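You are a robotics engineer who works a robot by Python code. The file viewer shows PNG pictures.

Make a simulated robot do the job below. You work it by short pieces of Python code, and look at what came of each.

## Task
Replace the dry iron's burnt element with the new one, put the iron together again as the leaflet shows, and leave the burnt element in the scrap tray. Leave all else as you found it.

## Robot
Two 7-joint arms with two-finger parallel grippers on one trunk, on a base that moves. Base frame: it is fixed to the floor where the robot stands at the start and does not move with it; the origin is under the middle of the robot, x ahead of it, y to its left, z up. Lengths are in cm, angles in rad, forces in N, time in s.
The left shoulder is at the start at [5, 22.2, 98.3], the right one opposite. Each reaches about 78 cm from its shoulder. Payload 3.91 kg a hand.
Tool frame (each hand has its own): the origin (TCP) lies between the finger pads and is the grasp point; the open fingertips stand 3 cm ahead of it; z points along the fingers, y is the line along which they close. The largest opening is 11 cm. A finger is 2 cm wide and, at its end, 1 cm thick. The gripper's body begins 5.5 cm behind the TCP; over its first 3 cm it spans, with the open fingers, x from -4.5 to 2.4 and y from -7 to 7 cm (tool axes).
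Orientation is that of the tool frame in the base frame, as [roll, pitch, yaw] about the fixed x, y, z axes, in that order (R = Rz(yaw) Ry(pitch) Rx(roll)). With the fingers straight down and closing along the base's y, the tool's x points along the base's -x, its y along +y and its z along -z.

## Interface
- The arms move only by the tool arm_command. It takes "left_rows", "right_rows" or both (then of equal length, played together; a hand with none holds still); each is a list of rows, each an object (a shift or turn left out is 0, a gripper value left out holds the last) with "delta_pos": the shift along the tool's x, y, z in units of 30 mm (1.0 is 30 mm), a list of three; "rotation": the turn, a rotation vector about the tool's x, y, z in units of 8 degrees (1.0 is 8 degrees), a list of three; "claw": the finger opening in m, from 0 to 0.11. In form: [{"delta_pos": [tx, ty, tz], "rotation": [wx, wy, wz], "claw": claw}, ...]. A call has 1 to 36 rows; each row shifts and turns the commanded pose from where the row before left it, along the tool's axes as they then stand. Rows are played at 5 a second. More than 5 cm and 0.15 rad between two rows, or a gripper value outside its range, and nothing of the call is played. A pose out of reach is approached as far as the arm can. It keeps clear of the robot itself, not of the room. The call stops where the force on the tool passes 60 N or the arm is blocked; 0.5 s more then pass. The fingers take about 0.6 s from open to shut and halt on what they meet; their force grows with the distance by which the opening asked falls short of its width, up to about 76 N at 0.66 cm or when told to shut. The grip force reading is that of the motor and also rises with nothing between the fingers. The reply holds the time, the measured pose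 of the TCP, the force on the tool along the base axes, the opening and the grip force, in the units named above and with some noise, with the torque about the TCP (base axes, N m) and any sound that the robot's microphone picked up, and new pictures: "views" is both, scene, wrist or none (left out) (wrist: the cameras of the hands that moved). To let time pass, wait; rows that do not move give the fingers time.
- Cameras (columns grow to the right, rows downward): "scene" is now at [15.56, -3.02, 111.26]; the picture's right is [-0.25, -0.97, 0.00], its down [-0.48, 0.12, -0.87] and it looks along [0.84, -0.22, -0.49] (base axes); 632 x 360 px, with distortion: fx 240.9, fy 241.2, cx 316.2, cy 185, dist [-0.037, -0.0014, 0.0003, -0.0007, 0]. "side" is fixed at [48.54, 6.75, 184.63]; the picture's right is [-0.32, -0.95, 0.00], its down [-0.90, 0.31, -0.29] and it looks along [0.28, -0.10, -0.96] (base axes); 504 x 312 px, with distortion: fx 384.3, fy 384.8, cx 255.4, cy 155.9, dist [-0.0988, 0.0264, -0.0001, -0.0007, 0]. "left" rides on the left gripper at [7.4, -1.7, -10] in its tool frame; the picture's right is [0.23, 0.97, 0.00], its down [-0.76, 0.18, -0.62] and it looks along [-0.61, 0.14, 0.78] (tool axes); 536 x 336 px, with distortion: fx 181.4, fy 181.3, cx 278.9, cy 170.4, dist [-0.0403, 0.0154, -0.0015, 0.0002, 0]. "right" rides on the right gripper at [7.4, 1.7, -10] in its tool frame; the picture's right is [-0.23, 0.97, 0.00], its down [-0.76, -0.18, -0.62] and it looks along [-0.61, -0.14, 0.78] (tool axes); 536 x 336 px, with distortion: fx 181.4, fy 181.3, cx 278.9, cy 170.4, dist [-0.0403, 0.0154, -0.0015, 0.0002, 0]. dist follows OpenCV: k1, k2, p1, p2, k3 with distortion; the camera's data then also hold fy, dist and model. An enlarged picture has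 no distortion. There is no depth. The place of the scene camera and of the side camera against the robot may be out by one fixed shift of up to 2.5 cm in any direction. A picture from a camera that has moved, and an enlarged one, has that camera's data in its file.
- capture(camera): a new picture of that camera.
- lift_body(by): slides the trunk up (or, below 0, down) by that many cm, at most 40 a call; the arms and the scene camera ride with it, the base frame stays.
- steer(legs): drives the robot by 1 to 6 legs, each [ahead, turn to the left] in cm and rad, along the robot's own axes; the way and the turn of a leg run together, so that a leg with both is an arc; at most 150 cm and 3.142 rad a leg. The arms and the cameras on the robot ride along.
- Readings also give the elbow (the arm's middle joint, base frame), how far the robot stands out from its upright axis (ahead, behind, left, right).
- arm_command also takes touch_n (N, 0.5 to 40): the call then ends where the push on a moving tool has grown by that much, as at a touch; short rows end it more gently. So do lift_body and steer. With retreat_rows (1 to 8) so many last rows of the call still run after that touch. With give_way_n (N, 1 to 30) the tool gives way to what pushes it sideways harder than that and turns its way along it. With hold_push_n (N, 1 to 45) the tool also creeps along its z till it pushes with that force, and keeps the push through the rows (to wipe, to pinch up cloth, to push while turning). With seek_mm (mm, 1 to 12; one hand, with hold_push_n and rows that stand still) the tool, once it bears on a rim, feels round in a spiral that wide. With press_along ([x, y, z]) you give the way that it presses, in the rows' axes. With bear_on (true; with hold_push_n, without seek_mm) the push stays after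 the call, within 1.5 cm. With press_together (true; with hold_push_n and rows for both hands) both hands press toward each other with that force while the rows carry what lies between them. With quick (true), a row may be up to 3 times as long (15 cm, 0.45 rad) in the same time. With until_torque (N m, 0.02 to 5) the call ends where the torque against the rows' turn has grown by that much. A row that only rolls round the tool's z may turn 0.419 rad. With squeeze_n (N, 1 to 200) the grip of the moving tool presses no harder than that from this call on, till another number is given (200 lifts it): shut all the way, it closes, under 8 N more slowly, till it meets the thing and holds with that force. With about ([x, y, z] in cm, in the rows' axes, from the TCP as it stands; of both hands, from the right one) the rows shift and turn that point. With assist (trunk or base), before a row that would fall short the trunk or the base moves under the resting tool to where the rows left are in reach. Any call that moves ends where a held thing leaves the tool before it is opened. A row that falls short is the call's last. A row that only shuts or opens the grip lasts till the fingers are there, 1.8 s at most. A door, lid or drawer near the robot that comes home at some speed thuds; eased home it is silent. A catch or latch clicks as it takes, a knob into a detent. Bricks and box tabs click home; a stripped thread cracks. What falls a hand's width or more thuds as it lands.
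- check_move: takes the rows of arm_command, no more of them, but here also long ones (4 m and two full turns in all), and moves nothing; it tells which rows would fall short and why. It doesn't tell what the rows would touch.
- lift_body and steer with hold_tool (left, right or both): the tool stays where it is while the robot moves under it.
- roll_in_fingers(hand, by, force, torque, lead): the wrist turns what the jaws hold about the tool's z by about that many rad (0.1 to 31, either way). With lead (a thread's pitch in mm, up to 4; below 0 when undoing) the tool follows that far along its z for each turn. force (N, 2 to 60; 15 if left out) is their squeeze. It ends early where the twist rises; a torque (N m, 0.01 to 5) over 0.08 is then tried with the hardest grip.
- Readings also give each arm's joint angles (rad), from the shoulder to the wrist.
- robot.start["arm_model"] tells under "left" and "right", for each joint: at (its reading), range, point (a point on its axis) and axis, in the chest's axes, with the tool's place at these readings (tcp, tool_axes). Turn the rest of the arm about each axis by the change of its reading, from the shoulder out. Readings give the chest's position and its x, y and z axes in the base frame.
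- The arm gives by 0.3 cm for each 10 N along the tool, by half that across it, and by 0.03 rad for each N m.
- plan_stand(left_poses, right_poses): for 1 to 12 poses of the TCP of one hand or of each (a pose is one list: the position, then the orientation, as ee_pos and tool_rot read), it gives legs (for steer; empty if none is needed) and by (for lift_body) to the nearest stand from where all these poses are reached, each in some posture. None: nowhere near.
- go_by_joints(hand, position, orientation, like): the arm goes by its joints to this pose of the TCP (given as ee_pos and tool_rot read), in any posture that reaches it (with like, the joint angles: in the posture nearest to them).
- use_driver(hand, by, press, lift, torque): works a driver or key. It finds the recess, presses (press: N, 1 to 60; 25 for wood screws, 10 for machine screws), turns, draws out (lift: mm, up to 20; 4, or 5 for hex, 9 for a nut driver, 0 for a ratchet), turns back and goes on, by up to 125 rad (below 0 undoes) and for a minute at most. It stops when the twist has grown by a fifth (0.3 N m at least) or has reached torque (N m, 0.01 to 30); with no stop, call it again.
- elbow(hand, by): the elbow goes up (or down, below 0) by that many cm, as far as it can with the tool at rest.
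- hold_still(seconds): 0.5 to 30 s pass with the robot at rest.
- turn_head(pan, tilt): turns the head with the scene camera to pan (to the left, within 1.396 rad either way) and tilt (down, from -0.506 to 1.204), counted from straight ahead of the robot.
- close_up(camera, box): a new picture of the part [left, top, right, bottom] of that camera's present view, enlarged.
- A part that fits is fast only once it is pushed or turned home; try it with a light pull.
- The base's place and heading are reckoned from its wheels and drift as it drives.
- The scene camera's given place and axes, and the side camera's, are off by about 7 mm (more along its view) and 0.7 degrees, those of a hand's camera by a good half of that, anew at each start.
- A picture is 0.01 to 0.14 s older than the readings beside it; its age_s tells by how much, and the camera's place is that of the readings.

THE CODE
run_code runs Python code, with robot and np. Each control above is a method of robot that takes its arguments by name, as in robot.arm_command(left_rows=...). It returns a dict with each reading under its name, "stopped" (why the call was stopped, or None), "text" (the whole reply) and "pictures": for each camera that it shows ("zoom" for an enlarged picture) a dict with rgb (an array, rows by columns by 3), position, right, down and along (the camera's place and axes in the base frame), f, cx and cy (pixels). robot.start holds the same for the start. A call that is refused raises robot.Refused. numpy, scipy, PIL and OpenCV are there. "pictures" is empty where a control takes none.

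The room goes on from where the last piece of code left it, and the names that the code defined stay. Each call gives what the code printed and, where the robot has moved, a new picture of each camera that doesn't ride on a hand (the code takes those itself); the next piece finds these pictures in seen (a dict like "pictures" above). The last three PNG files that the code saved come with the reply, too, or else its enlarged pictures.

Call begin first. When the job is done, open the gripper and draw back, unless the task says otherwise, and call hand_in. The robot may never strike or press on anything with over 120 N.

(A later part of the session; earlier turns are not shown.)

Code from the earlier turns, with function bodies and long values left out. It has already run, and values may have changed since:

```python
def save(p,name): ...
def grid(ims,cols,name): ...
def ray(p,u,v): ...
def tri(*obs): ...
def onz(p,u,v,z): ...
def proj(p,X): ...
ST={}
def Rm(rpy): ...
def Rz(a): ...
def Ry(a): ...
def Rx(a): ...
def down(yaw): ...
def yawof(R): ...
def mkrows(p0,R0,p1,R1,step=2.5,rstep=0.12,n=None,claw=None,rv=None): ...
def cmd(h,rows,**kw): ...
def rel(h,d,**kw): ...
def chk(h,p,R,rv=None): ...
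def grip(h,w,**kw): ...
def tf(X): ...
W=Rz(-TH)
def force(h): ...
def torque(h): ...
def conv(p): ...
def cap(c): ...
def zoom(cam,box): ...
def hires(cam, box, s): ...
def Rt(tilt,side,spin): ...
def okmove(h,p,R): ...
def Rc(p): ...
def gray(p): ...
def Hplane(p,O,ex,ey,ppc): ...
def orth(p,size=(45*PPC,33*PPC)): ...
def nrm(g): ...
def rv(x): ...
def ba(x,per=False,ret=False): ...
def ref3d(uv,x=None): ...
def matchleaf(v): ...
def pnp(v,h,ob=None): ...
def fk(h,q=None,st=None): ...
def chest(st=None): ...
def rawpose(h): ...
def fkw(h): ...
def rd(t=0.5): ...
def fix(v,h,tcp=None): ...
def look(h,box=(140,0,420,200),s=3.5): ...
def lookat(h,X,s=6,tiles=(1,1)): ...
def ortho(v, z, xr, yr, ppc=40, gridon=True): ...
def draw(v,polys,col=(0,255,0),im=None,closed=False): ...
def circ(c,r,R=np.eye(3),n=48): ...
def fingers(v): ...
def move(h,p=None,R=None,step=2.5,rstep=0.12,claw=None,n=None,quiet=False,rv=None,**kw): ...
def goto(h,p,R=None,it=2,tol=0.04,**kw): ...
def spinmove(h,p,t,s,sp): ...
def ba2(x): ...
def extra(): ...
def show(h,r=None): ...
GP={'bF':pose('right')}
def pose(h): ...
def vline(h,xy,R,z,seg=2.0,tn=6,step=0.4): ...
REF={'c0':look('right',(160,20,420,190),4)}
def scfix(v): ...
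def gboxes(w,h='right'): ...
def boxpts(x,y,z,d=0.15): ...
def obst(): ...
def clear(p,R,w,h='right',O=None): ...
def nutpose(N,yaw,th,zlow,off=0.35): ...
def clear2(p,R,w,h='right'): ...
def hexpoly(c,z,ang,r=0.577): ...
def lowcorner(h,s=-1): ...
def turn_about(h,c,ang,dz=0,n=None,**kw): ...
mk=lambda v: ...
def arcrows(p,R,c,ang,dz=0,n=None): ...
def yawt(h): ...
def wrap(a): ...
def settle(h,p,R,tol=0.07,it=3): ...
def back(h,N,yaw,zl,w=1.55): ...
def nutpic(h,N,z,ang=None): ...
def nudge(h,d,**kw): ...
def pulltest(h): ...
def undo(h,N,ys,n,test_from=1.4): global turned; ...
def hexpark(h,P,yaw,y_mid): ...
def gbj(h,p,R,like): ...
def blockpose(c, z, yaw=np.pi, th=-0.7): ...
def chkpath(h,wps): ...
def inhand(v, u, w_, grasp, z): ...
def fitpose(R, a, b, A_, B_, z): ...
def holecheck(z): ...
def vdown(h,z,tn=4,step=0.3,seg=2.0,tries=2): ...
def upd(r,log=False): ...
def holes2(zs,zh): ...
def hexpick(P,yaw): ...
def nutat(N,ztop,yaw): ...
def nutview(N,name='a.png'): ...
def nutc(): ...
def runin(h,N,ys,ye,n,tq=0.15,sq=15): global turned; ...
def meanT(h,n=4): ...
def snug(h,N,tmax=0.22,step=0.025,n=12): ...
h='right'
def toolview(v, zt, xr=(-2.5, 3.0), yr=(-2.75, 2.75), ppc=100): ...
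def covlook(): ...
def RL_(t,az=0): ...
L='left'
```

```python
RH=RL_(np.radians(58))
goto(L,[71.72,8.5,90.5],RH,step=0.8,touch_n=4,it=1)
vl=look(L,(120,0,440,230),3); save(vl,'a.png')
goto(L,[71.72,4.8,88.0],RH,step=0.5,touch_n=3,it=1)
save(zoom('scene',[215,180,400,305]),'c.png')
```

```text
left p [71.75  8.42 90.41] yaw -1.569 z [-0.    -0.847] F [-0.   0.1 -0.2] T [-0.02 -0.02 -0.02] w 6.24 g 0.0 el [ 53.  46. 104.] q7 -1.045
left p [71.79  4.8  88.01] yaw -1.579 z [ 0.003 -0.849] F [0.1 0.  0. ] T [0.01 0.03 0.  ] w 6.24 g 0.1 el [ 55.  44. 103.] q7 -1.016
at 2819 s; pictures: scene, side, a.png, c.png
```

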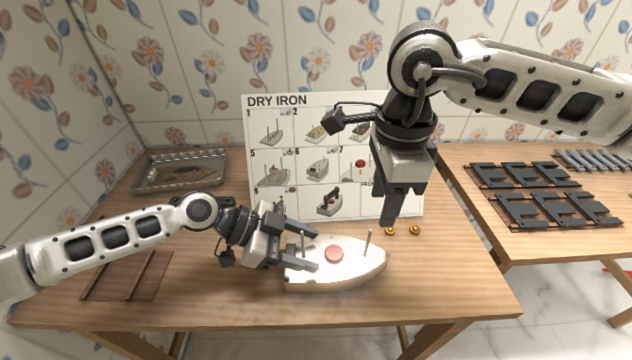

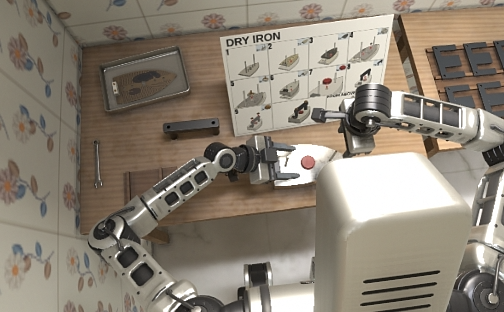

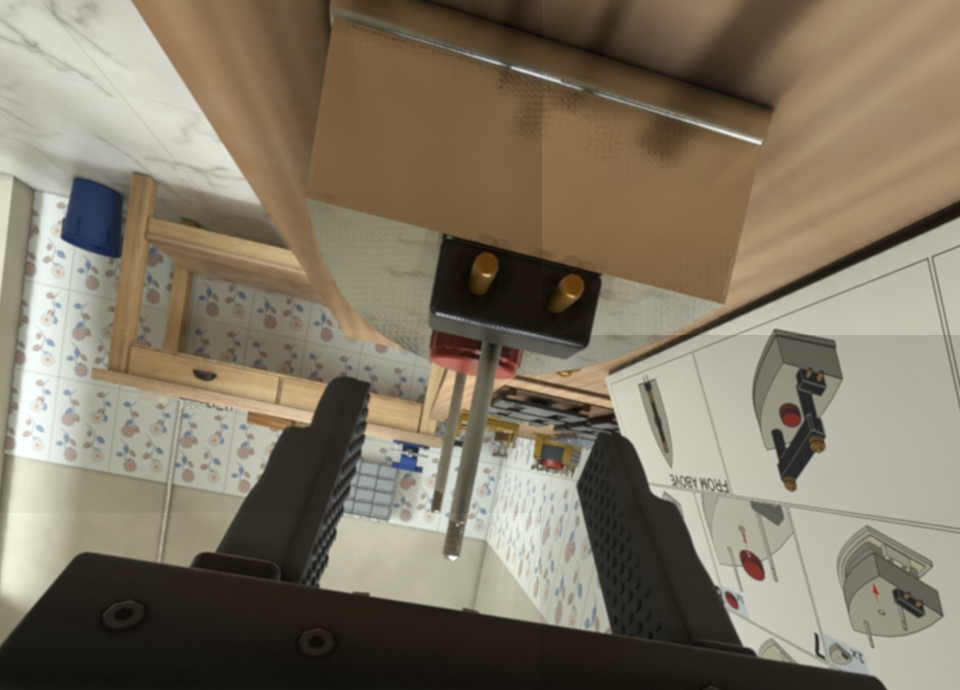

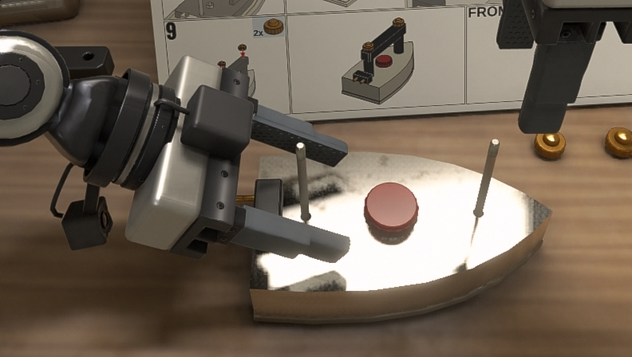

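```python
vdown(L,86.2,tn=3,step=0.12,seg=0.6,tries=1)
vk=lookat('right',[71.75,-1.1,85.9],6); save(ortho(vk,85.95,(69.5,74),(-3.4,1.1),100),'a.png')
goto('right',[71.76,-1.12,99],down(-np.pi/2),it=0)
okmove('right',[71.76,-1.12,87.95],down(-np.pi/2))
goto('right',[71.76,-1.12,92],down(-np.pi/2),step=0.7,touch_n=3,it=1)
show(L)
save(zoom('scene',[215,160,400,305]),'c.png')
```

```text
left p [71.8   4.84 87.31] yaw -1.577 z [ 0.003 -0.849] F [ 0.  -0.1  0.2] T [-0.01 -0.01 -0.01] w 6.24 g 0.2 el [ 55.  44. 102.] q7 -1.038
left p [71.82  4.81 87.04] yaw -1.579 z [ 0.003 -0.849] F [-0.5  0.   0.6] T [-0.03 -0.01  0.01] w 6.24 g 0.1 el [ 54.  44. 102.] q7 -1.047
stopped
right p [71.71 -1.03 98.98] yaw -1.568 z [-0.002  0.001] F [ 0.1 -0.2  0.1] T [0.   0.   0.01] w 5.2 g 0.3 el [ 65. -29. 115.] q7 -0.175
right p [71.86 -1.02 92.05] yaw -1.577 z [0.003 0.001] F [ 0.1 -0.3  0. ] T [ 0.03 -0.   -0.02] w 5.2 g 0.0 el [ 64. -29. 112.] q7 -0.187
left p [71.82  4.8  87.04] yaw -1.579 z [ 0.003 -0.85 ] F [0.3 0.3 0.3] T [-0.03  0.    0.01] w 6.24 g 0.0 el [ 54.  44. 102.] q7 -1.047
at 2830 s; pictures: scene, side, a.png, c.png
```

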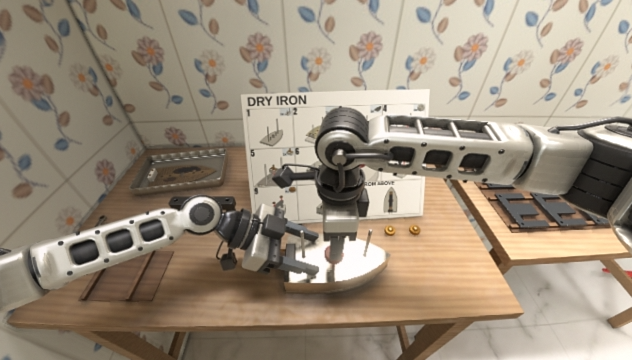

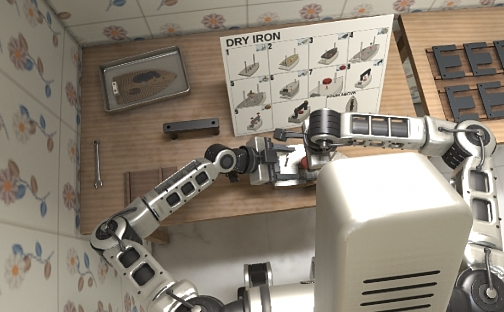

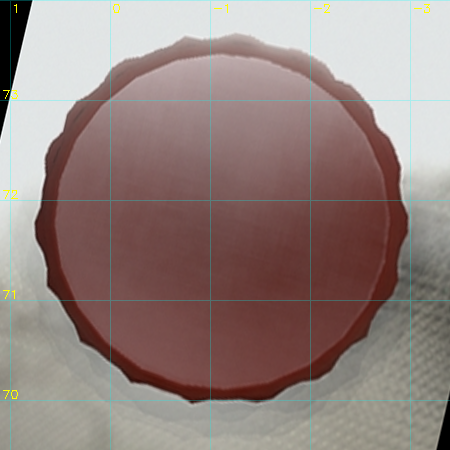

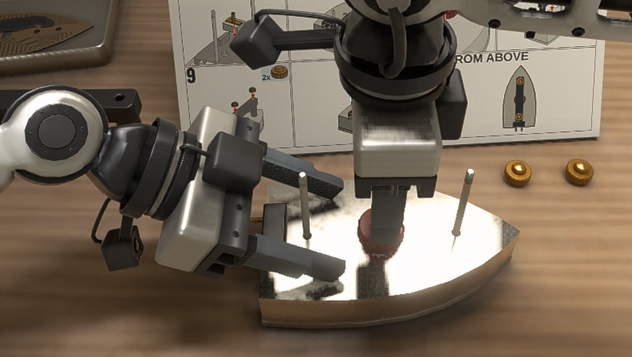

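```python
r=goto('right',[71.79,-1.11,89.5],down(-np.pi/2),step=0.3,touch_n=2,it=0)
if not r['stopped']: r=goto('right',[71.79,-1.11,87.95],down(-np.pi/2),step=0.2,touch_n=2,it=1)
show(L)
if not r['stopped']:
    grip('right',0,squeeze_n=40);rd();show('right')
    for k in range(5):
        nudge(L,[0,0,-0.12]);show(L)
        if force(L)[2]>12: break
    show('right')
save(zoom('scene',[215,160,400,305]),'c.png')
```

```text
right p [71.63 -1.11 89.53] yaw -1.567 z [0.003 0.001] F [0.4 0.1 0.2] T [-0.01 -0.05 -0.03] w 5.2 g 0.1 el [ 64. -29. 111.] q7 -0.201
right p [71.76 -1.1  88.  ] yaw -1.572 z [-0.001 -0.002] F [-0.1 -0.   0.4] T [ 0.02 -0.03  0.01] w 5.2 g 0.1 el [ 64. -29. 110.] q7 -0.208
left p [71.87  4.84 87.01] yaw -1.577 z [ 0.004 -0.849] F [-0.5 -0.2  0.4] T [-0.01  0.03  0.02] w 6.24 g 0.1 el [ 54.  44. 102.] q7 -1.047
right p [71.74 -1.11 87.97] yaw -1.572 z [-0.001 -0.003] F [ 0.4  0.  -0. ] T [-0.01 -0.    0.  ] w 3.68 g 36.2 el [ 64. -29. 110.] q7 -0.208
right p [71.74 -1.11 87.97] yaw -1.572 z [-0.001 -0.003] F [-0.  -0.5 -0.3] T [-0.    0.01 -0.02] w 3.68 g 36.5 el [ 64. -29. 110.] q7 -0.208
left p [71.83  4.81 86.95] yaw -1.571 z [ 0.002 -0.851] F [ 0.  -0.1  2.6] T [-0.05  0.07 -0.01] w 6.24 g 0.0 el [ 54.  44. 102.] q7 -1.051
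left p [71.83  4.8  86.97] yaw -1.570 z [ 0.002 -0.852] F [-0.2 -0.   4.4] T [-0.08  0.09 -0.01] w 6.24 g 0.1 el [ 55.  44. 102.] q7 -1.054
left p [71.88  4.75 86.98] yaw -1.571 z [ 0.003 -0.853] F [-0.   0.3  6.4] T [-0.09  0.14 -0.02] w 6.24 g 0.1 el [ 55.  44. 102.] q7 -1.058
left p [71.8   4.72 87.02] yaw -1.570 z [ 0.002 -0.856] F [-0.4 -0.1  9.3] T [-0.19  0.2   0.  ] w 6.24 g 0.0 el [ 54.  43. 102.] q7 -1.065
left p [71.84  4.81 86.98] yaw -1.567 z [ 0.004 -0.856] F [ 0.2 -0.  10.8] T [-0.19  0.22 -0.03] w 6.24 g 0.1 el [ 54.  44. 102.] q7 -1.068
right p [71.69 -1.15 88.  ] yaw -1.572 z [-0.    -0.003] F [ 0.2  0.1 -0.5] T [-0.02  0.01 -0.03] w 3.68 g 36.8 el [ 64. -29. 110.] q7 -0.208
at 2842 s; pictures: scene, side, c.png
```

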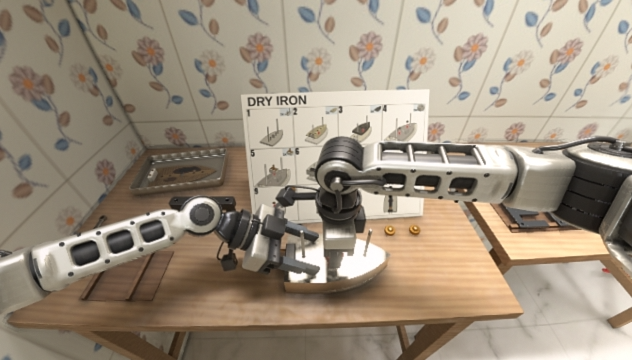

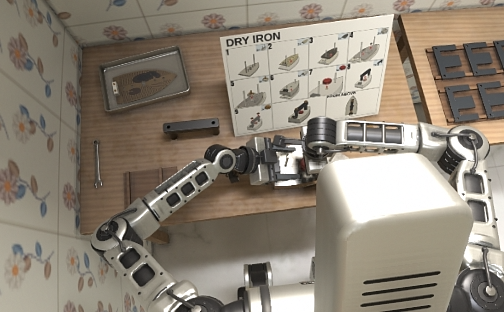

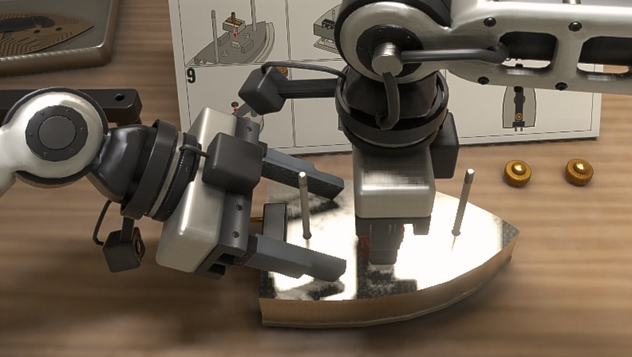

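```python
nudge(L,[0,0,-0.25]);show(L)
for k in range(12):
    r=nudge('right',[0,0,0.15]);show('right');print('   left',np.round(force(L),1),np.round(pose(L)[0],2))
    if 'pop' in r['text'] or force('right')[2]<-13 or pose('right')[0][2]>89.3: break
save(zoom('scene',[270,205,400,305]),'c.png')
```

```text
left p [71.82  4.77 87.03] yaw -1.571 z [ 0.004 -0.86 ] F [-0.6  0.4 16.1] T [-0.32  0.32  0.04] w 6.24 g 0.1 el [ 54.  44. 102.] q7 -1.08
right p [71.67 -1.14 88.14] yaw -1.572 z [ 0.002 -0.003] F [ 1.3 -0.4 -0.8] T [-0.02 -0.09  0.  ] w 3.68 g 36.8 el [ 64. -29. 110.] q7 -0.206
   left [-0.5  0.4 16. ] [71.84  4.77 87.02]
right p [71.66 -1.23 88.24] yaw -1.573 z [ 0.003 -0.   ] F [ 1.9  1.6 -1.9] T [ 0.08 -0.13 -0.01] w 3.68 g 36.9 el [ 64. -29. 110.] q7 -0.206
   left [-0.6  0.4 16. ] [71.85  4.79 87.02]
right p [71.66 -1.19 88.38] yaw -1.573 z [ 0.002 -0.002] F [ 1.5  0.7 -1.8] T [-0.01 -0.1   0.02] w 3.68 g 37.1 el [ 64. -29. 110.] q7 -0.204
   left [-0.1  0.2 16.3] [71.84  4.78 87.02]
right p [71.55 -1.18 88.5 ] yaw -1.572 z [-0.001 -0.004] F [ 0.8 -0.1 -0.1] T [ 0.02  0.   -0.01] w 3.68 g 37.0 el [ 64. -29. 110.] q7 -0.204
   left [-0.2  0.2 15.8] [71.82  4.78 87.04]
right p [71.71 -1.1  88.71] yaw -1.571 z [-0.    -0.004] F [-0.5 -0.4 -1.4] T [-0.02  0.01 -0.01] w 3.68 g 37.2 el [ 64. -29. 110.] q7 -0.206
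   left [ 0.3  0.1 16.1] [71.83  4.78 87.03]
  >> ['heard: pop']
right p [71.74 -1.15 88.91] yaw -1.572 z [-0.    -0.004] F [ 0.2  0.2 -0.4] T [-0.01 -0.    0.02] w 3.68 g 37.2 el [ 64. -29. 110.] q7 -0.206 heard: pop
   left [ 0.2 -0.4 16. ] [71.82  4.78 87.04]
right p [71.68 -1.2  89.05] yaw -1.572 z [-0.001 -0.005] F [-0.  -0.1 -0.3] T [-0.01  0.03  0.02] w 3.68 g 37.0 el [ 64. -29. 110.] q7 -0.204
   left [ 0.3  0.2 15.8] [71.82  4.78 87.04]
right p [71.64 -1.14 89.2 ] yaw -1.573 z [-0.001 -0.004] F [ 0.3  0.2 -0.2] T [0.02 0.   0.02] w 3.68 g 36.8 el [ 64. -29. 110.] q7 -0.201
   left [ 0.   0.5 15.8] [71.82  4.78 87.04]
right p [71.65 -1.17 89.36] yaw -1.572 z [-0.002 -0.004] F [-0.1 -0.1 -0.2] T [0.   0.   0.03] w 3.68 g 36.6 el [ 64. -29. 110.] q7 -0.202
   left [ 0.6  0.3 16. ] [71.82  4.78 87.04]
at 2853 s; pictures: scene, side, c.png
```

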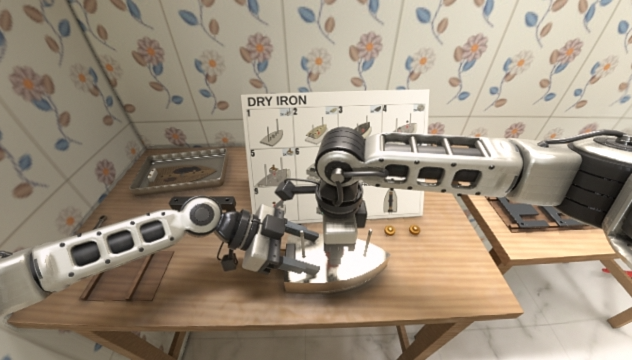

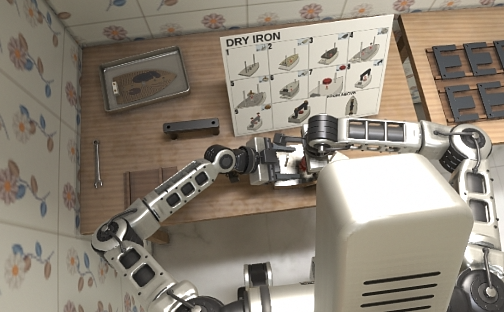

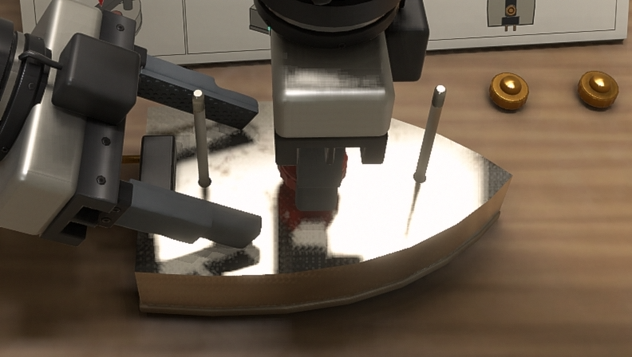

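```python
rel('right',[0,0,3],step=0.5,touch_n=4); rel('right',[0,0,7],step=1.5)
goto('right',[73,-10,99.5],down(-np.pi/2),it=0)
nudge(L,[0,0,0.9]);show(L)
move(L,[71.75,4.8,88.2],RH,step=0.4,touch_n=4)
vl=lookat(L,[71.75,-1.1,85],6)
move(L,[71.75,8.5,90.6],RH,step=0.6,touch_n=4)
move(L,[71.75,13,96],RH,step=1.5)
for t,y,z in [(45,14.5,98),(30,17,100),(15,20,102),(0,24,104)]:
    move(L,[71.75,y,z],RL_(np.radians(t)),step=1.5,rstep=0.07,touch_n=8)
    if (W@np.array(ST['left_elbow']))[1]>52 or ST['stopped']: break
h='right'
move(h,[75.2,-19,99],down(-np.pi/2),quiet=True)
goto(h,[75.2,-19,90],down(0.0),it=0)
goto(h,[75.2,-19,84.0],down(0.0),step=0.8,touch_n=3)
vdown(h,82.8,tn=2.5,step=0.12,seg=0.6,tries=1)
save(zoom('scene',[270,205,460,305]),'c.png')
```

```text
right p [71.67 -1.14 92.15] yaw -1.572 z [-0.001 -0.004] F [-0.7 -0.4  0.6] T [-0.02 -0.06  0.02] w 3.68 g 37.1 el [ 64. -29. 112.] q7 -0.192
right p [71.65 -1.2  99.28] yaw -1.571 z [-0.    -0.004] F [ 0.3  0.3 -0.5] T [-0.01  0.04  0.03] w 3.68 g 37.2 el [ 65. -29. 115.] q7 -0.173
right p [ 73.1  -10.    99.56] yaw -1.571 z [ 0.002 -0.002] F [-0.3  0.  -0.4] T [-0.06 -0.01  0.02] w 3.68 g 37.2 el [ 61. -36. 115.] q7 -0.354
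left p [71.87  4.87 87.06] yaw -1.575 z [ 0.003 -0.849] F [-0.3 -0.1  0.2] T [-0.    0.01  0.01] w 6.24 g 0.1 el [ 54.  44. 102.] q7 -1.047
left p [71.76  4.86 88.15] yaw -1.561 z [-0.002 -0.849] F [ 0.5 -0.4  0.1] T [ 0.03 -0.   -0.03] w 6.24 g 0.1 el [ 55.  44. 103.] q7 -1.007
left p [71.71  8.4  90.8 ] yaw -1.584 z [-0.003 -0.85 ] F [ 0.4 -0.5 -0.2] T [0.02 0.   0.01] w 6.24 g 0.2 el [ 53.  46. 104.] q7 -1.051
left p [71.8  12.94 95.95] yaw -1.563 z [-0.001 -0.846] F [-0.1  0.1  0.5] T [ 0.03  0.01 -0.02] w 6.24 g 0.1 el [ 52.  49. 108.] q7 -1.051
left p [71.73 14.47 97.83] yaw -1.566 z [-0.001 -0.707] F [-0.3 -0.1  0.3] T [0.01 0.02 0.  ] w 6.24 g 0.0 el [ 52.  50. 110.] q7 -0.792
left p [ 71.71  17.11 100.07] yaw -1.576 z [ 0.005 -0.5  ] F [-0.3 -0.3 -0.6] T [-0.01 -0.   -0.02] w 6.24 g 0.0 el [ 54.  49. 113.] q7 -0.614
left p [ 71.73  19.85 102.  ] yaw -1.572 z [-0.   -0.26] F [ 0.2  0.2 -0.4] T [-0.01  0.08  0.02] w 6.24 g 0.0 el [ 56.  48. 115.] q7 -0.515
left p [ 71.77  24.02 104.09] yaw -1.570 z [-0.002 -0.005] F [-0.5 -0.2  0.8] T [-0.03 -0.03 -0.02] w 6.24 g 0.0 el [ 57.  48. 117.] q7 -0.497
right p [ 75.08 -18.83  89.89] yaw -0.001 z [-0.006  0.007] F [-0.2  0.2 -0.3] T [-0.01  0.02 -0.02] w 3.68 g 36.8 el [ 57. -41. 113.] q7 -2.201
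right p [ 75.2  -19.11  84.03] yaw -0.001 z [ 0.003 -0.002] F [-0.2 -0.1  0. ] T [-0.02  0.01 -0.02] w 3.68 g 36.7 el [ 57. -40. 110.] q7 -2.215
right p [ 75.03 -19.02  83.38] yaw -0.000 z [ 0.001 -0.002] F [-0.1  0.1 -0.4] T [0.01 0.02 0.  ] w 3.68 g 37.0 el [ 57. -40. 110.] q7 -2.213
right p [ 75.09 -18.99  83.29] yaw -0.001 z [ 0.001 -0.001] F [-0.  -0.1 -0.1] T [ 0.01 -0.01  0.  ] w 3.68 g 37.0 el [ 57. -40. 110.] q7 -2.213
stopped
at 2886 s; pictures: scene, side, c.png
```

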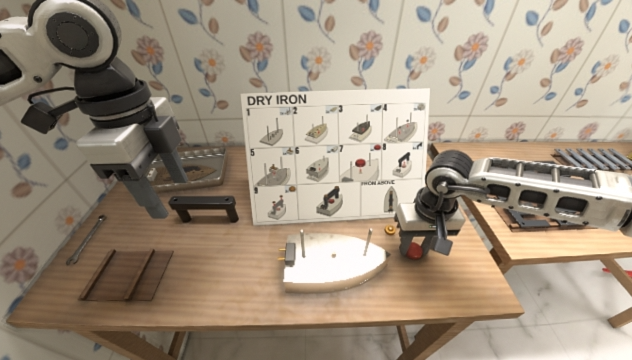

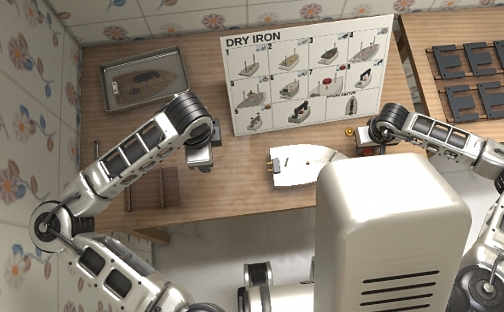

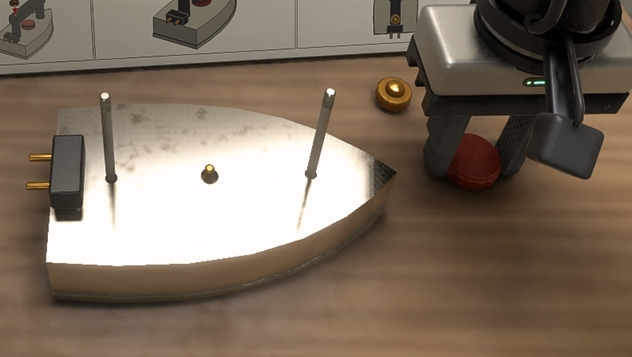

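```python
GP['k3']=pose(h)
grip(h,5.0); rel(h,[0,0,3],step=0.5,touch_n=3); rel(h,[0,0,12.5])
move(h,[75.2,-19,98.5],down(-np.pi/2),quiet=True)
goto(h,[71.76,-1.3,98.5],down(-1.562),claw=11,it=0)
goto(h,[71.76,-1.3,90],down(-1.562),step=1,touch_n=4)
va=lookat(h,[71.75,-1.1,85],6)
v=look(h,(120,0,440,230),3)
grid([ortho(va,z,(70.5,73),(-2.4,0.1),130) for z in (84.55,85.4)],2,'a.png')
save(ortho(v,84.52,(65,78.5),(-10,9),50),'b.png')
```

```text
right p [ 75.09 -18.99  83.29] yaw -0.001 z [ 0.001 -0.001] F [ 0.1 -0.2  0.1] T [-0.03 -0.02  0.02] w 4.96 g 0.1 el [ 57. -40. 110.] q7 -2.213
right p [ 75.1  -18.98  86.42] yaw 0.000 z [ 0.003 -0.002] F [-0.3 -0.1  0.5] T [-0.04  0.02 -0.01] w 4.96 g 0.0 el [ 57. -40. 111.] q7 -2.204
right p [ 75.17 -19.    99.  ] yaw 0.001 z [ 0.002 -0.002] F [-0.   0.2  0.4] T [ 0.03 -0.   -0.03] w 4.96 g 0.0 el [ 57. -41. 116.] q7 -2.189
right p [71.78 -1.32 98.63] yaw -1.554 z [0.007 0.003] F [ 0.2  0.1 -0.2] T [-0.01 -0.   -0.01] w 10.96 g 0.1 el [ 65. -29. 115.] q7 -0.19
right p [71.69 -1.24 89.92] yaw -1.562 z [ 0.007 -0.007] F [-0.  -0.3  0.2] T [-0.    0.02  0.02] w 10.96 g 0.1 el [ 64. -29. 111.] q7 -0.201
at 2903 s; pictures: scene, side, a.png, b.png
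```

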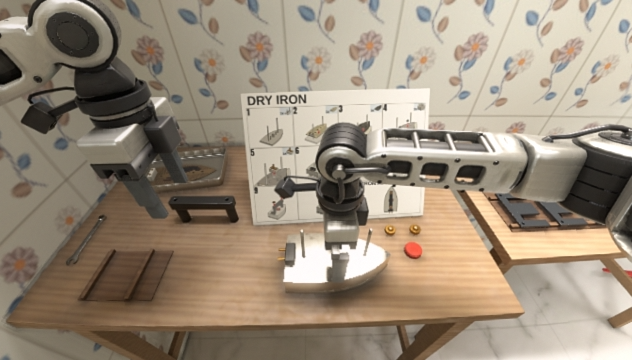

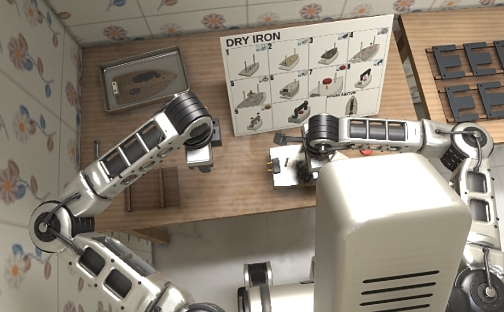

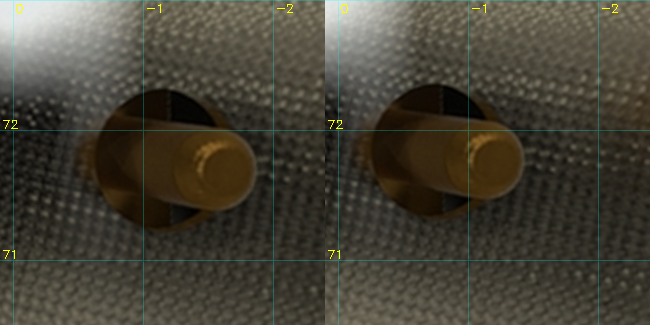

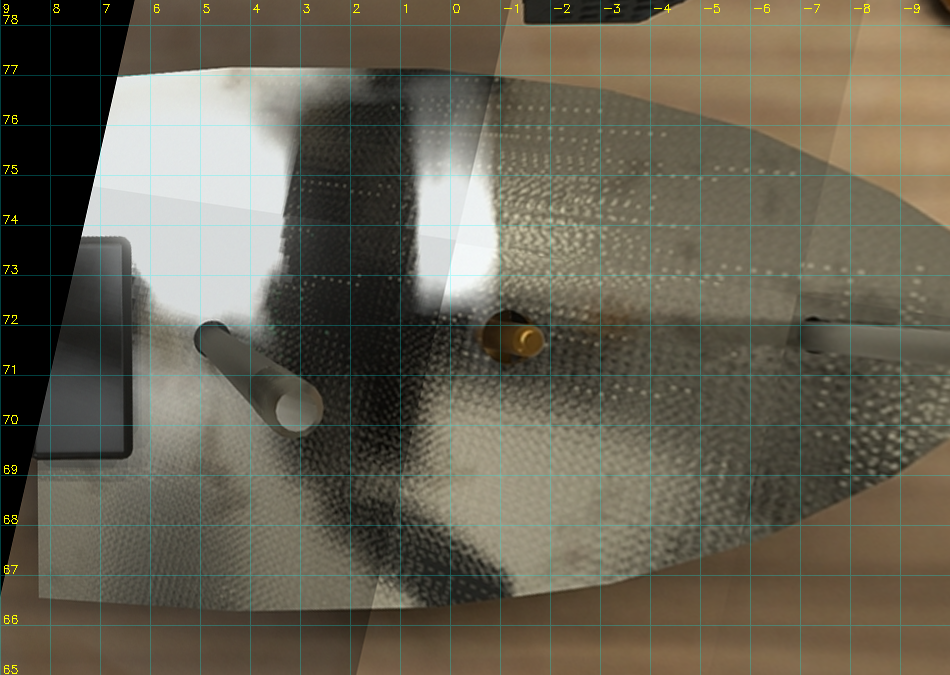

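```python
RC=down(-1.562)
goto(h,[71.77,-1.5,88.0],RC,step=0.5,touch_n=3)
r=goto(h,[71.77,-1.5,85.75],RC,step=0.25,touch_n=2)
assert not r['stopped']
r=goto(h,[71.745,1.02,85.75],RC,step=0.25,touch_n=2)
assert not r['stopped']
grip(h,0,squeeze_n=40); rd(); show(h)
GP['c3']=pose(h)
REF['c3']=look(h,(160,20,420,190),4)
def vup(h,z,tn=6,step=0.25,seg=1.5):
    while z-pose(h)[0][2]>0.1:
        R=pose(h)[1];d=min(seg,z-pose(h)[0][2])
        r=cmd(h,mkrows(np.zeros(3),R,np.array([0,0,d]),R,step=step),touch_n=tn);st=r['stopped'];rd();show(h)
        if st: print('stopped');return False
    return True
ok=vup(h,95,tn=7)
if ok: rel(h,[0,0,4.6],step=1.0)
v=look(h,(160,20,420,190),4)
grid([toolview(REF['c2'],1.22,(-3.5,8.5),(-6,6),50),toolview(v,1.22,(-3.5,8.5),(-6,6),50)],2,'a.png')
save(zoom('scene',[260,160,410,305]),'c.png')
```

```text
right p [71.68 -1.6  87.93] yaw -1.563 z [0.006 0.002] F [ 0.3 -0.2 -0. ] T [0.03 0.03 0.  ] w 10.96 g 0.1 el [ 64. -29. 110.] q7 -0.215
right p [71.66 -1.44 85.74] yaw -1.564 z [ 0.002 -0.003] F [-0.2  0.1  0.2] T [-0.01  0.04 -0.02] w 10.96 g 0.1 el [ 64. -29. 109.] q7 -0.223
right p [71.79  0.98 85.67] yaw -1.555 z [ 0.001 -0.003] F [ 0.4 -0.2  0.3] T [ 0.01 -0.01  0.01] w 10.96 g 0.1 el [ 64. -27. 109.] q7 -0.215
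right p [71.74  1.   85.68] yaw -1.554 z [ 0.001 -0.003] F [-0.2  0.1 -0. ] T [-0.01  0.01 -0.01] w 10.71 g 40.4 el [ 64. -27. 109.] q7 -0.215
right p [71.74  1.   85.68] yaw -1.554 z [ 0.001 -0.003] F [-0.3 -0.1 -0.3] T [ 0.01 -0.03  0.  ] w 10.71 g 41.0 el [ 64. -27. 109.] q7 -0.215
right p [71.82  0.98 87.17] yaw -1.555 z [-0.    -0.003] F [-1.   0.4 -2.8] T [0.01 0.02 0.01] w 10.71 g 41.5 el [ 64. -27. 109.] q7 -0.208
right p [71.8   0.97 88.64] yaw -1.556 z [-0.001 -0.003] F [-0.1 -0.3 -2.7] T [ 0.01  0.   -0.01] w 10.71 g 40.5 el [ 64. -27. 110.] q7 -0.201
right p [71.74  1.09 90.2 ] yaw -1.555 z [-0.    -0.002] F [ 0.1 -0.1 -3. ] T [0.04 0.02 0.  ] w 10.71 g 41.2 el [ 65. -27. 110.] q7 -0.192
right p [71.83  0.95 91.55] yaw -1.556 z [ 0.001 -0.003] F [-0.7  0.1 -3. ] T [-0.01  0.01 -0.01] w 10.71 g 41.4 el [ 65. -27. 111.] q7 -0.188
right p [71.8   0.94 93.07] yaw -1.556 z [-0.    -0.003] F [ 0.2  0.2 -3. ] T [-0.01 -0.    0.  ] w 10.71 g 41.2 el [ 65. -27. 112.] q7 -0.183
right p [71.87  0.94 94.58] yaw -1.557 z [-0.    -0.002] F [ 0.3  0.2 -2.8] T [-0.02 -0.01 -0.02] w 10.71 g 41.5 el [ 65. -27. 113.] q7 -0.18
right p [71.84  1.02 94.94] yaw -1.554 z [-0.    -0.003] F [ 0.   0.2 -2.8] T [ 0.02 -0.03  0.01] w 10.71 g 40.8 el [ 66. -27. 113.] q7 -0.18
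right p [71.83  1.05 99.59] yaw -1.556 z [ 0.001 -0.004] F [-0.1  0.1 -2. ] T [0.02 0.01 0.01] w 10.71 g 40.9 el [ 65. -27. 115.] q7 -0.166
at 2933 s; pictures: scene, side, a.png, c.png
```

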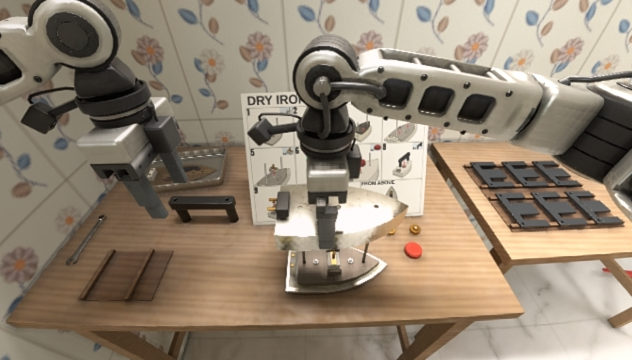

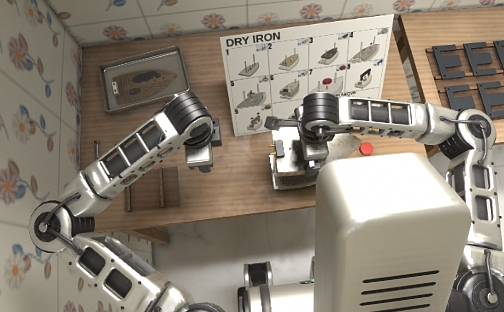

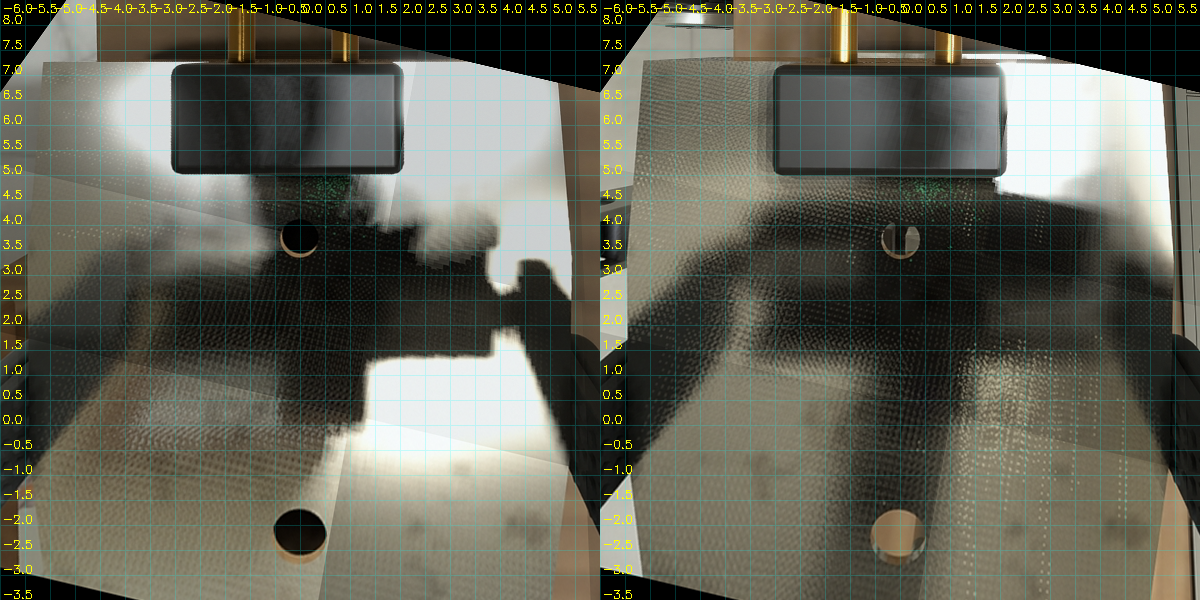

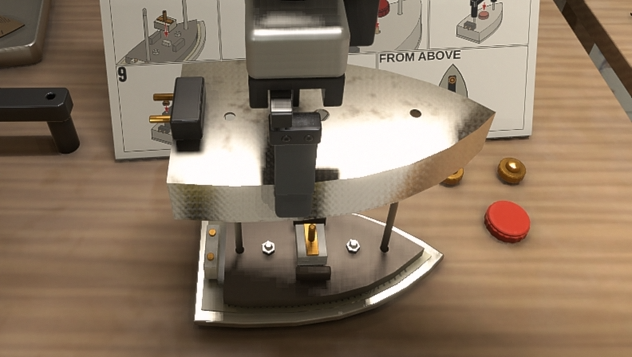

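```python
move('right',[71.5,-24,99.6],down(-1.556),step=1.5)
okmove(L,[71.75,-1.1,100],down(-1.56))
goto(L,[71.75,-1.12,100],down(-1.56),claw=2.0,it=0)
goto(L,[71.75,-1.12,90],down(-1.56),step=1,touch_n=4)
v=lookat(L,[71.75,-1.1,83.5],6,(1,2))
grid([ortho(v,z,(69,74.5),(-3.8,1.7),100) for z in (83.4,85.4)],2,'a.png')
```

```text
right p [ 71.59 -24.    99.57] yaw -1.555 z [ 0.001 -0.001] F [-0.3 -0.1 -3.4] T [0.03 0.02 0.  ] w 10.71 g 41.3 el [ 52. -45. 116.] q7 -0.698
left p [71.72 -1.06 99.82] yaw -1.562 z [-0.005 -0.001] F [-0.2  0.1  0.3] T [0.03 0.02 0.  ] w 2.0 g 0.0 el [ 67.  27. 116.] q7 -0.094
left p [71.85 -1.11 90.11] yaw -1.553 z [ 0.004 -0.002] F [ 0.3 -0.7  0.3] T [-0.04 -0.02 -0.01] w 2.0 g 0.0 el [ 66.  27. 111.] q7 -0.106
at 2946 s; pictures: scene, side, a.png
```

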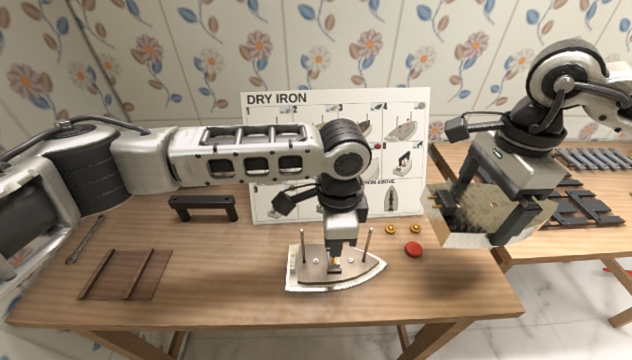

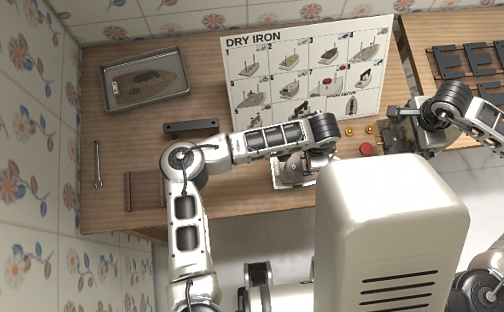

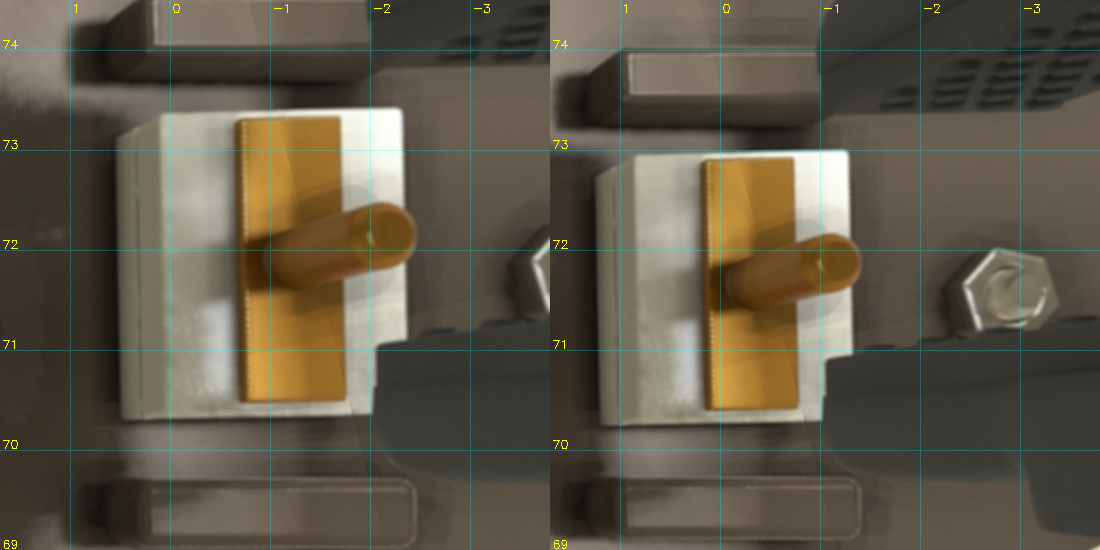

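```python
RT=down(-1.556)
goto(L,[71.86,-1.13,88.0],RT,step=0.4,touch_n=3,it=1)
r=goto(L,[71.86,-1.13,86.85],RT,step=0.25,touch_n=3)
grip(L,0,squeeze_n=30);rd();show(L)
GP['t4']=pose(L)
REF['t4']=lookat(L,[71.75,-1.1,83.5],6,(1,2));save(REF['t4'],'a.png')
for k in range(4):
    nudge(L,[0,0,0.12]);show(L)
    if force(L)[2]<-2: break
```

```text
left p [71.84 -1.19 88.  ] yaw -1.552 z [-0.003  0.005] F [-0.1 -0.1  0.2] T [0.02 0.   0.01] w 2.0 g 0.0 el [ 66.  27. 110.] q7 -0.12
left p [71.78 -1.15 86.79] yaw -1.553 z [0.004 0.004] F [ 0.1 -0.2 -0. ] T [ 0.02 -0.02  0.  ] w 2.0 g 0.1 el [ 66.  27. 109.] q7 -0.12
  >> ['heard: snap']
left p [71.75 -1.15 86.82] yaw -1.555 z [-0.002  0.006] F [-1.2  0.   0.5] T [-0.02  0.08  0.01] w 0.48 g 34.4 el [ 66.  27. 109.] q7 -0.124 heard: snap
left p [71.78 -1.13 86.81] yaw -1.553 z [-0.001  0.006] F [-3.4  0.9  0.4] T [0.02 0.06 0.  ] w 0.48 g 34.3 el [ 66.  27. 109.] q7 -0.124
left p [71.79 -1.11 86.8 ] yaw -1.553 z [-0.001  0.006] F [-0.9 -0.4 -4.7] T [-0.02  0.04 -0.02] w 0.48 g 34.4 el [ 66.  27. 109.] q7 -0.122
at 2957 s; pictures: scene, side, a.png
```

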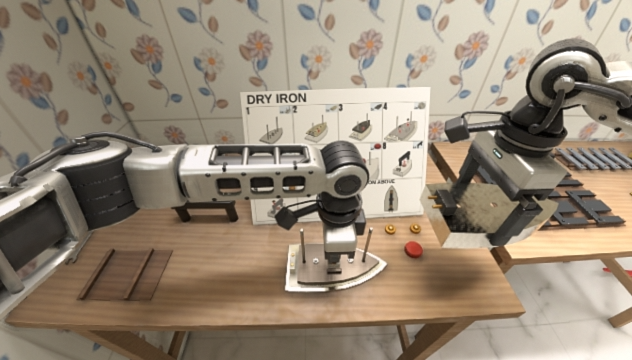

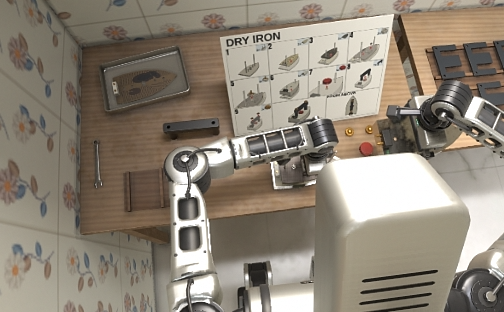

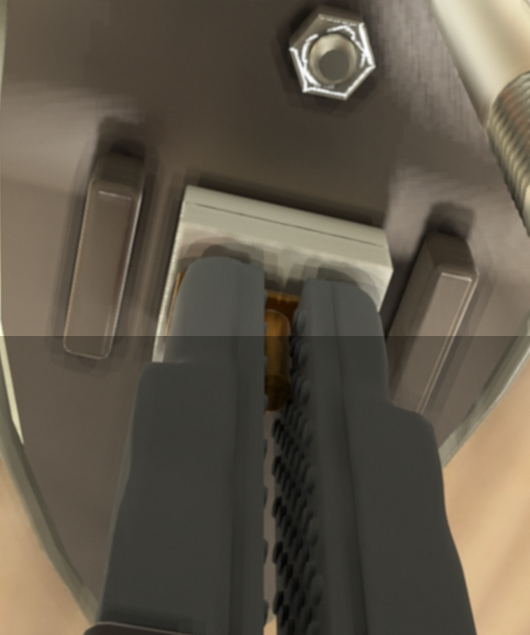

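```python
nudge(L,[0,0,-0.22]);show(L)
grip(L,2.0);rd();show(L)
rel(L,[0,0,3],step=0.4,touch_n=3)
v=lookat(L,[71.75,-1.1,83.5],6,(1,2))
grid([ortho(v,z,(69,74.5),(-3.8,1.7),100) for z in (83.4,85.4)],2,'a.png')
rel(L,[0,0,11],step=1.5)
goto(L,[71.75,24,104],down(-np.pi/2),it=0,claw=4.5)
save(zoom('scene',[275,215,395,305]),'c.png')
```

```text
left p [71.81 -1.14 86.82] yaw -1.554 z [0.002 0.006] F [-1.2  1.1  2.4] T [0.01 0.05 0.01] w 0.48 g 34.3 el [ 66.  27. 109.] q7 -0.122
left p [71.86 -1.14 86.8 ] yaw -1.554 z [0.002 0.007] F [-0.3  0.1  1.4] T [-0.01 -0.   -0.01] w 2.06 g 0.0 el [ 66.  27. 109.] q7 -0.124
left p [71.84 -1.14 86.77] yaw -1.554 z [0.001 0.007] F [ 0.2 -0.3  0.6] T [ 0.02  0.02 -0.04] w 2.06 g 0.0 el [ 66.  27. 109.] q7 -0.124
left p [71.8  -1.17 89.69] yaw -1.554 z [0.001 0.006] F [-0.2  0.3 -0.1] T [-0.01  0.02  0.02] w 2.06 g 0.1 el [ 66.  27. 110.] q7 -0.11
left p [ 71.78  -1.23 100.66] yaw -1.553 z [0.001 0.006] F [-1.  -0.   0.8] T [0.03 0.01 0.  ] w 2.06 g 0.1 el [ 67.  27. 116.] q7 -0.082
left p [ 71.72  24.02 104.01] yaw -1.570 z [0.001 0.003] F [-0.3 -0.3  0.1] T [-0.    0.01 -0.01] w 4.56 g 0.2 el [ 56.  48. 117.] q7 -0.494
at 2966 s; pictures: scene, side, a.png, c.png
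```

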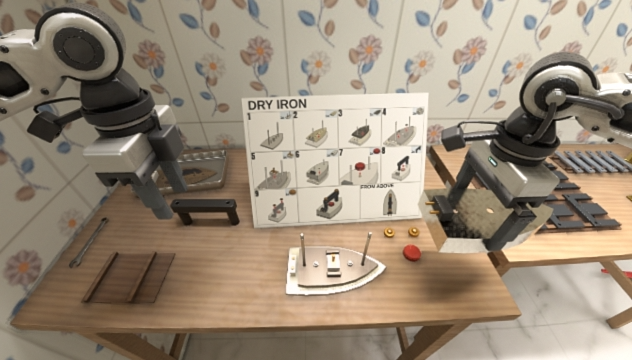

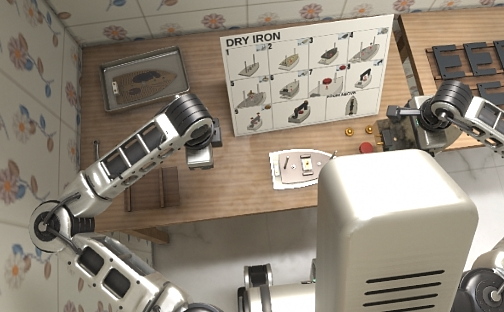

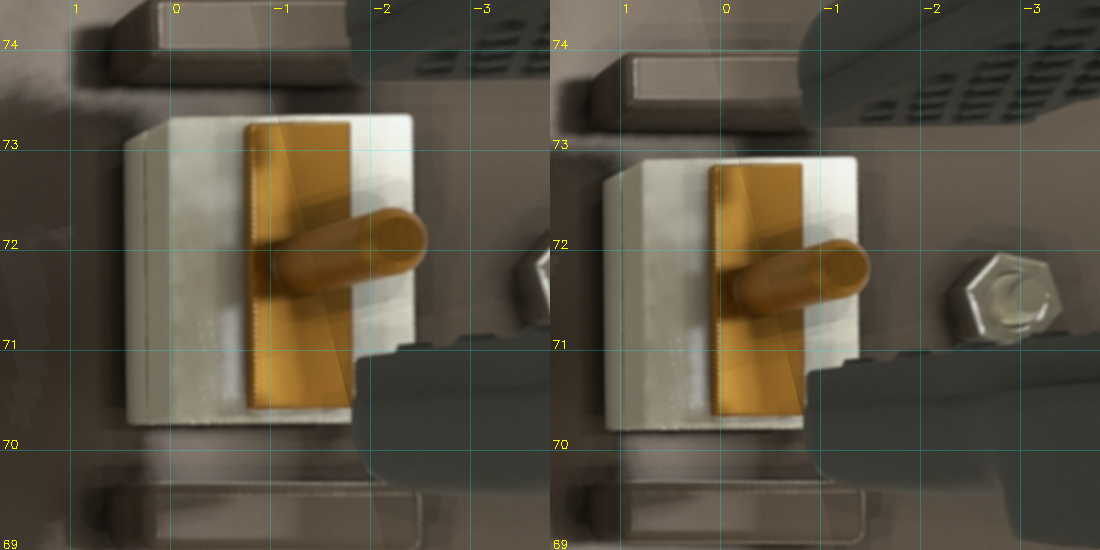

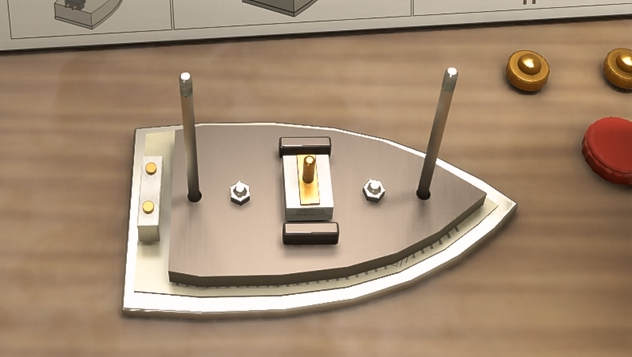

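```python
h='right';rd();show(h)
RC=down(-1.555)
move(h,[71.5,-24,99.8],RC)
move(h,[71.72,1.0,99.6],RC,step=1.5)
goto(h,[71.74,1.02,99.0],RC)
v=look(h,(160,20,420,190),4)
grid([toolview(REF['c3'],1.22,(-3.5,8.5),(-6,6),50),toolview(v,1.22,(-3.5,8.5),(-6,6),50)],2,'c.png')
goto(h,[71.74,1.02,96.0],RC,step=0.5,touch_n=3)
goto(h,[71.74,1.02,94.25],RC,step=0.3,touch_n=3)
covlook()
```

```text
right p [ 71.62 -23.98  99.51] yaw -1.555 z [ 0.    -0.002] F [-0.   0.2 -3. ] T [0.01 0.   0.  ] w 10.71 g 40.8 el [ 52. -45. 117.] q7 -0.698
right p [ 71.47 -24.02  99.87] yaw -1.555 z [-0.001 -0.004] F [ 0.3 -0.5 -2.8] T [-0.03 -0.01  0.03] w 10.71 g 41.3 el [ 52. -45. 117.] q7 -0.696
right p [71.73  1.12 99.99] yaw -1.557 z [0.    0.003] F [-0.1  0.2 -3.2] T [0.01 0.   0.  ] w 10.71 g 41.4 el [ 65. -27. 116.] q7 -0.161
right p [71.81  1.09 99.07] yaw -1.558 z [ 0.    -0.002] F [ 0.1  0.5 -2.7] T [ 0.03 -0.03  0.  ] w 10.71 g 41.3 el [ 65. -27. 116.] q7 -0.164
right p [71.73  0.92 95.96] yaw -1.557 z [-0.001 -0.002] F [ 0.  -0.  -2.8] T [ 0.03  0.03 -0.02] w 10.71 g 40.9 el [ 65. -27. 114.] q7 -0.173
right p [71.79  1.08 94.32] yaw -1.548 z [ 0.007 -0.001] F [ 0.2 -0.  -3.2] T [ 0.03  0.02 -0.05] w 10.71 g 40.8 el [ 65. -27. 113.] q7 -0.183
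holes [71.71  4.83 93.1 ] [71.98 -7.19 93.11]
at 2983 s; pictures: scene, side, c.png, a.png, b.png
```

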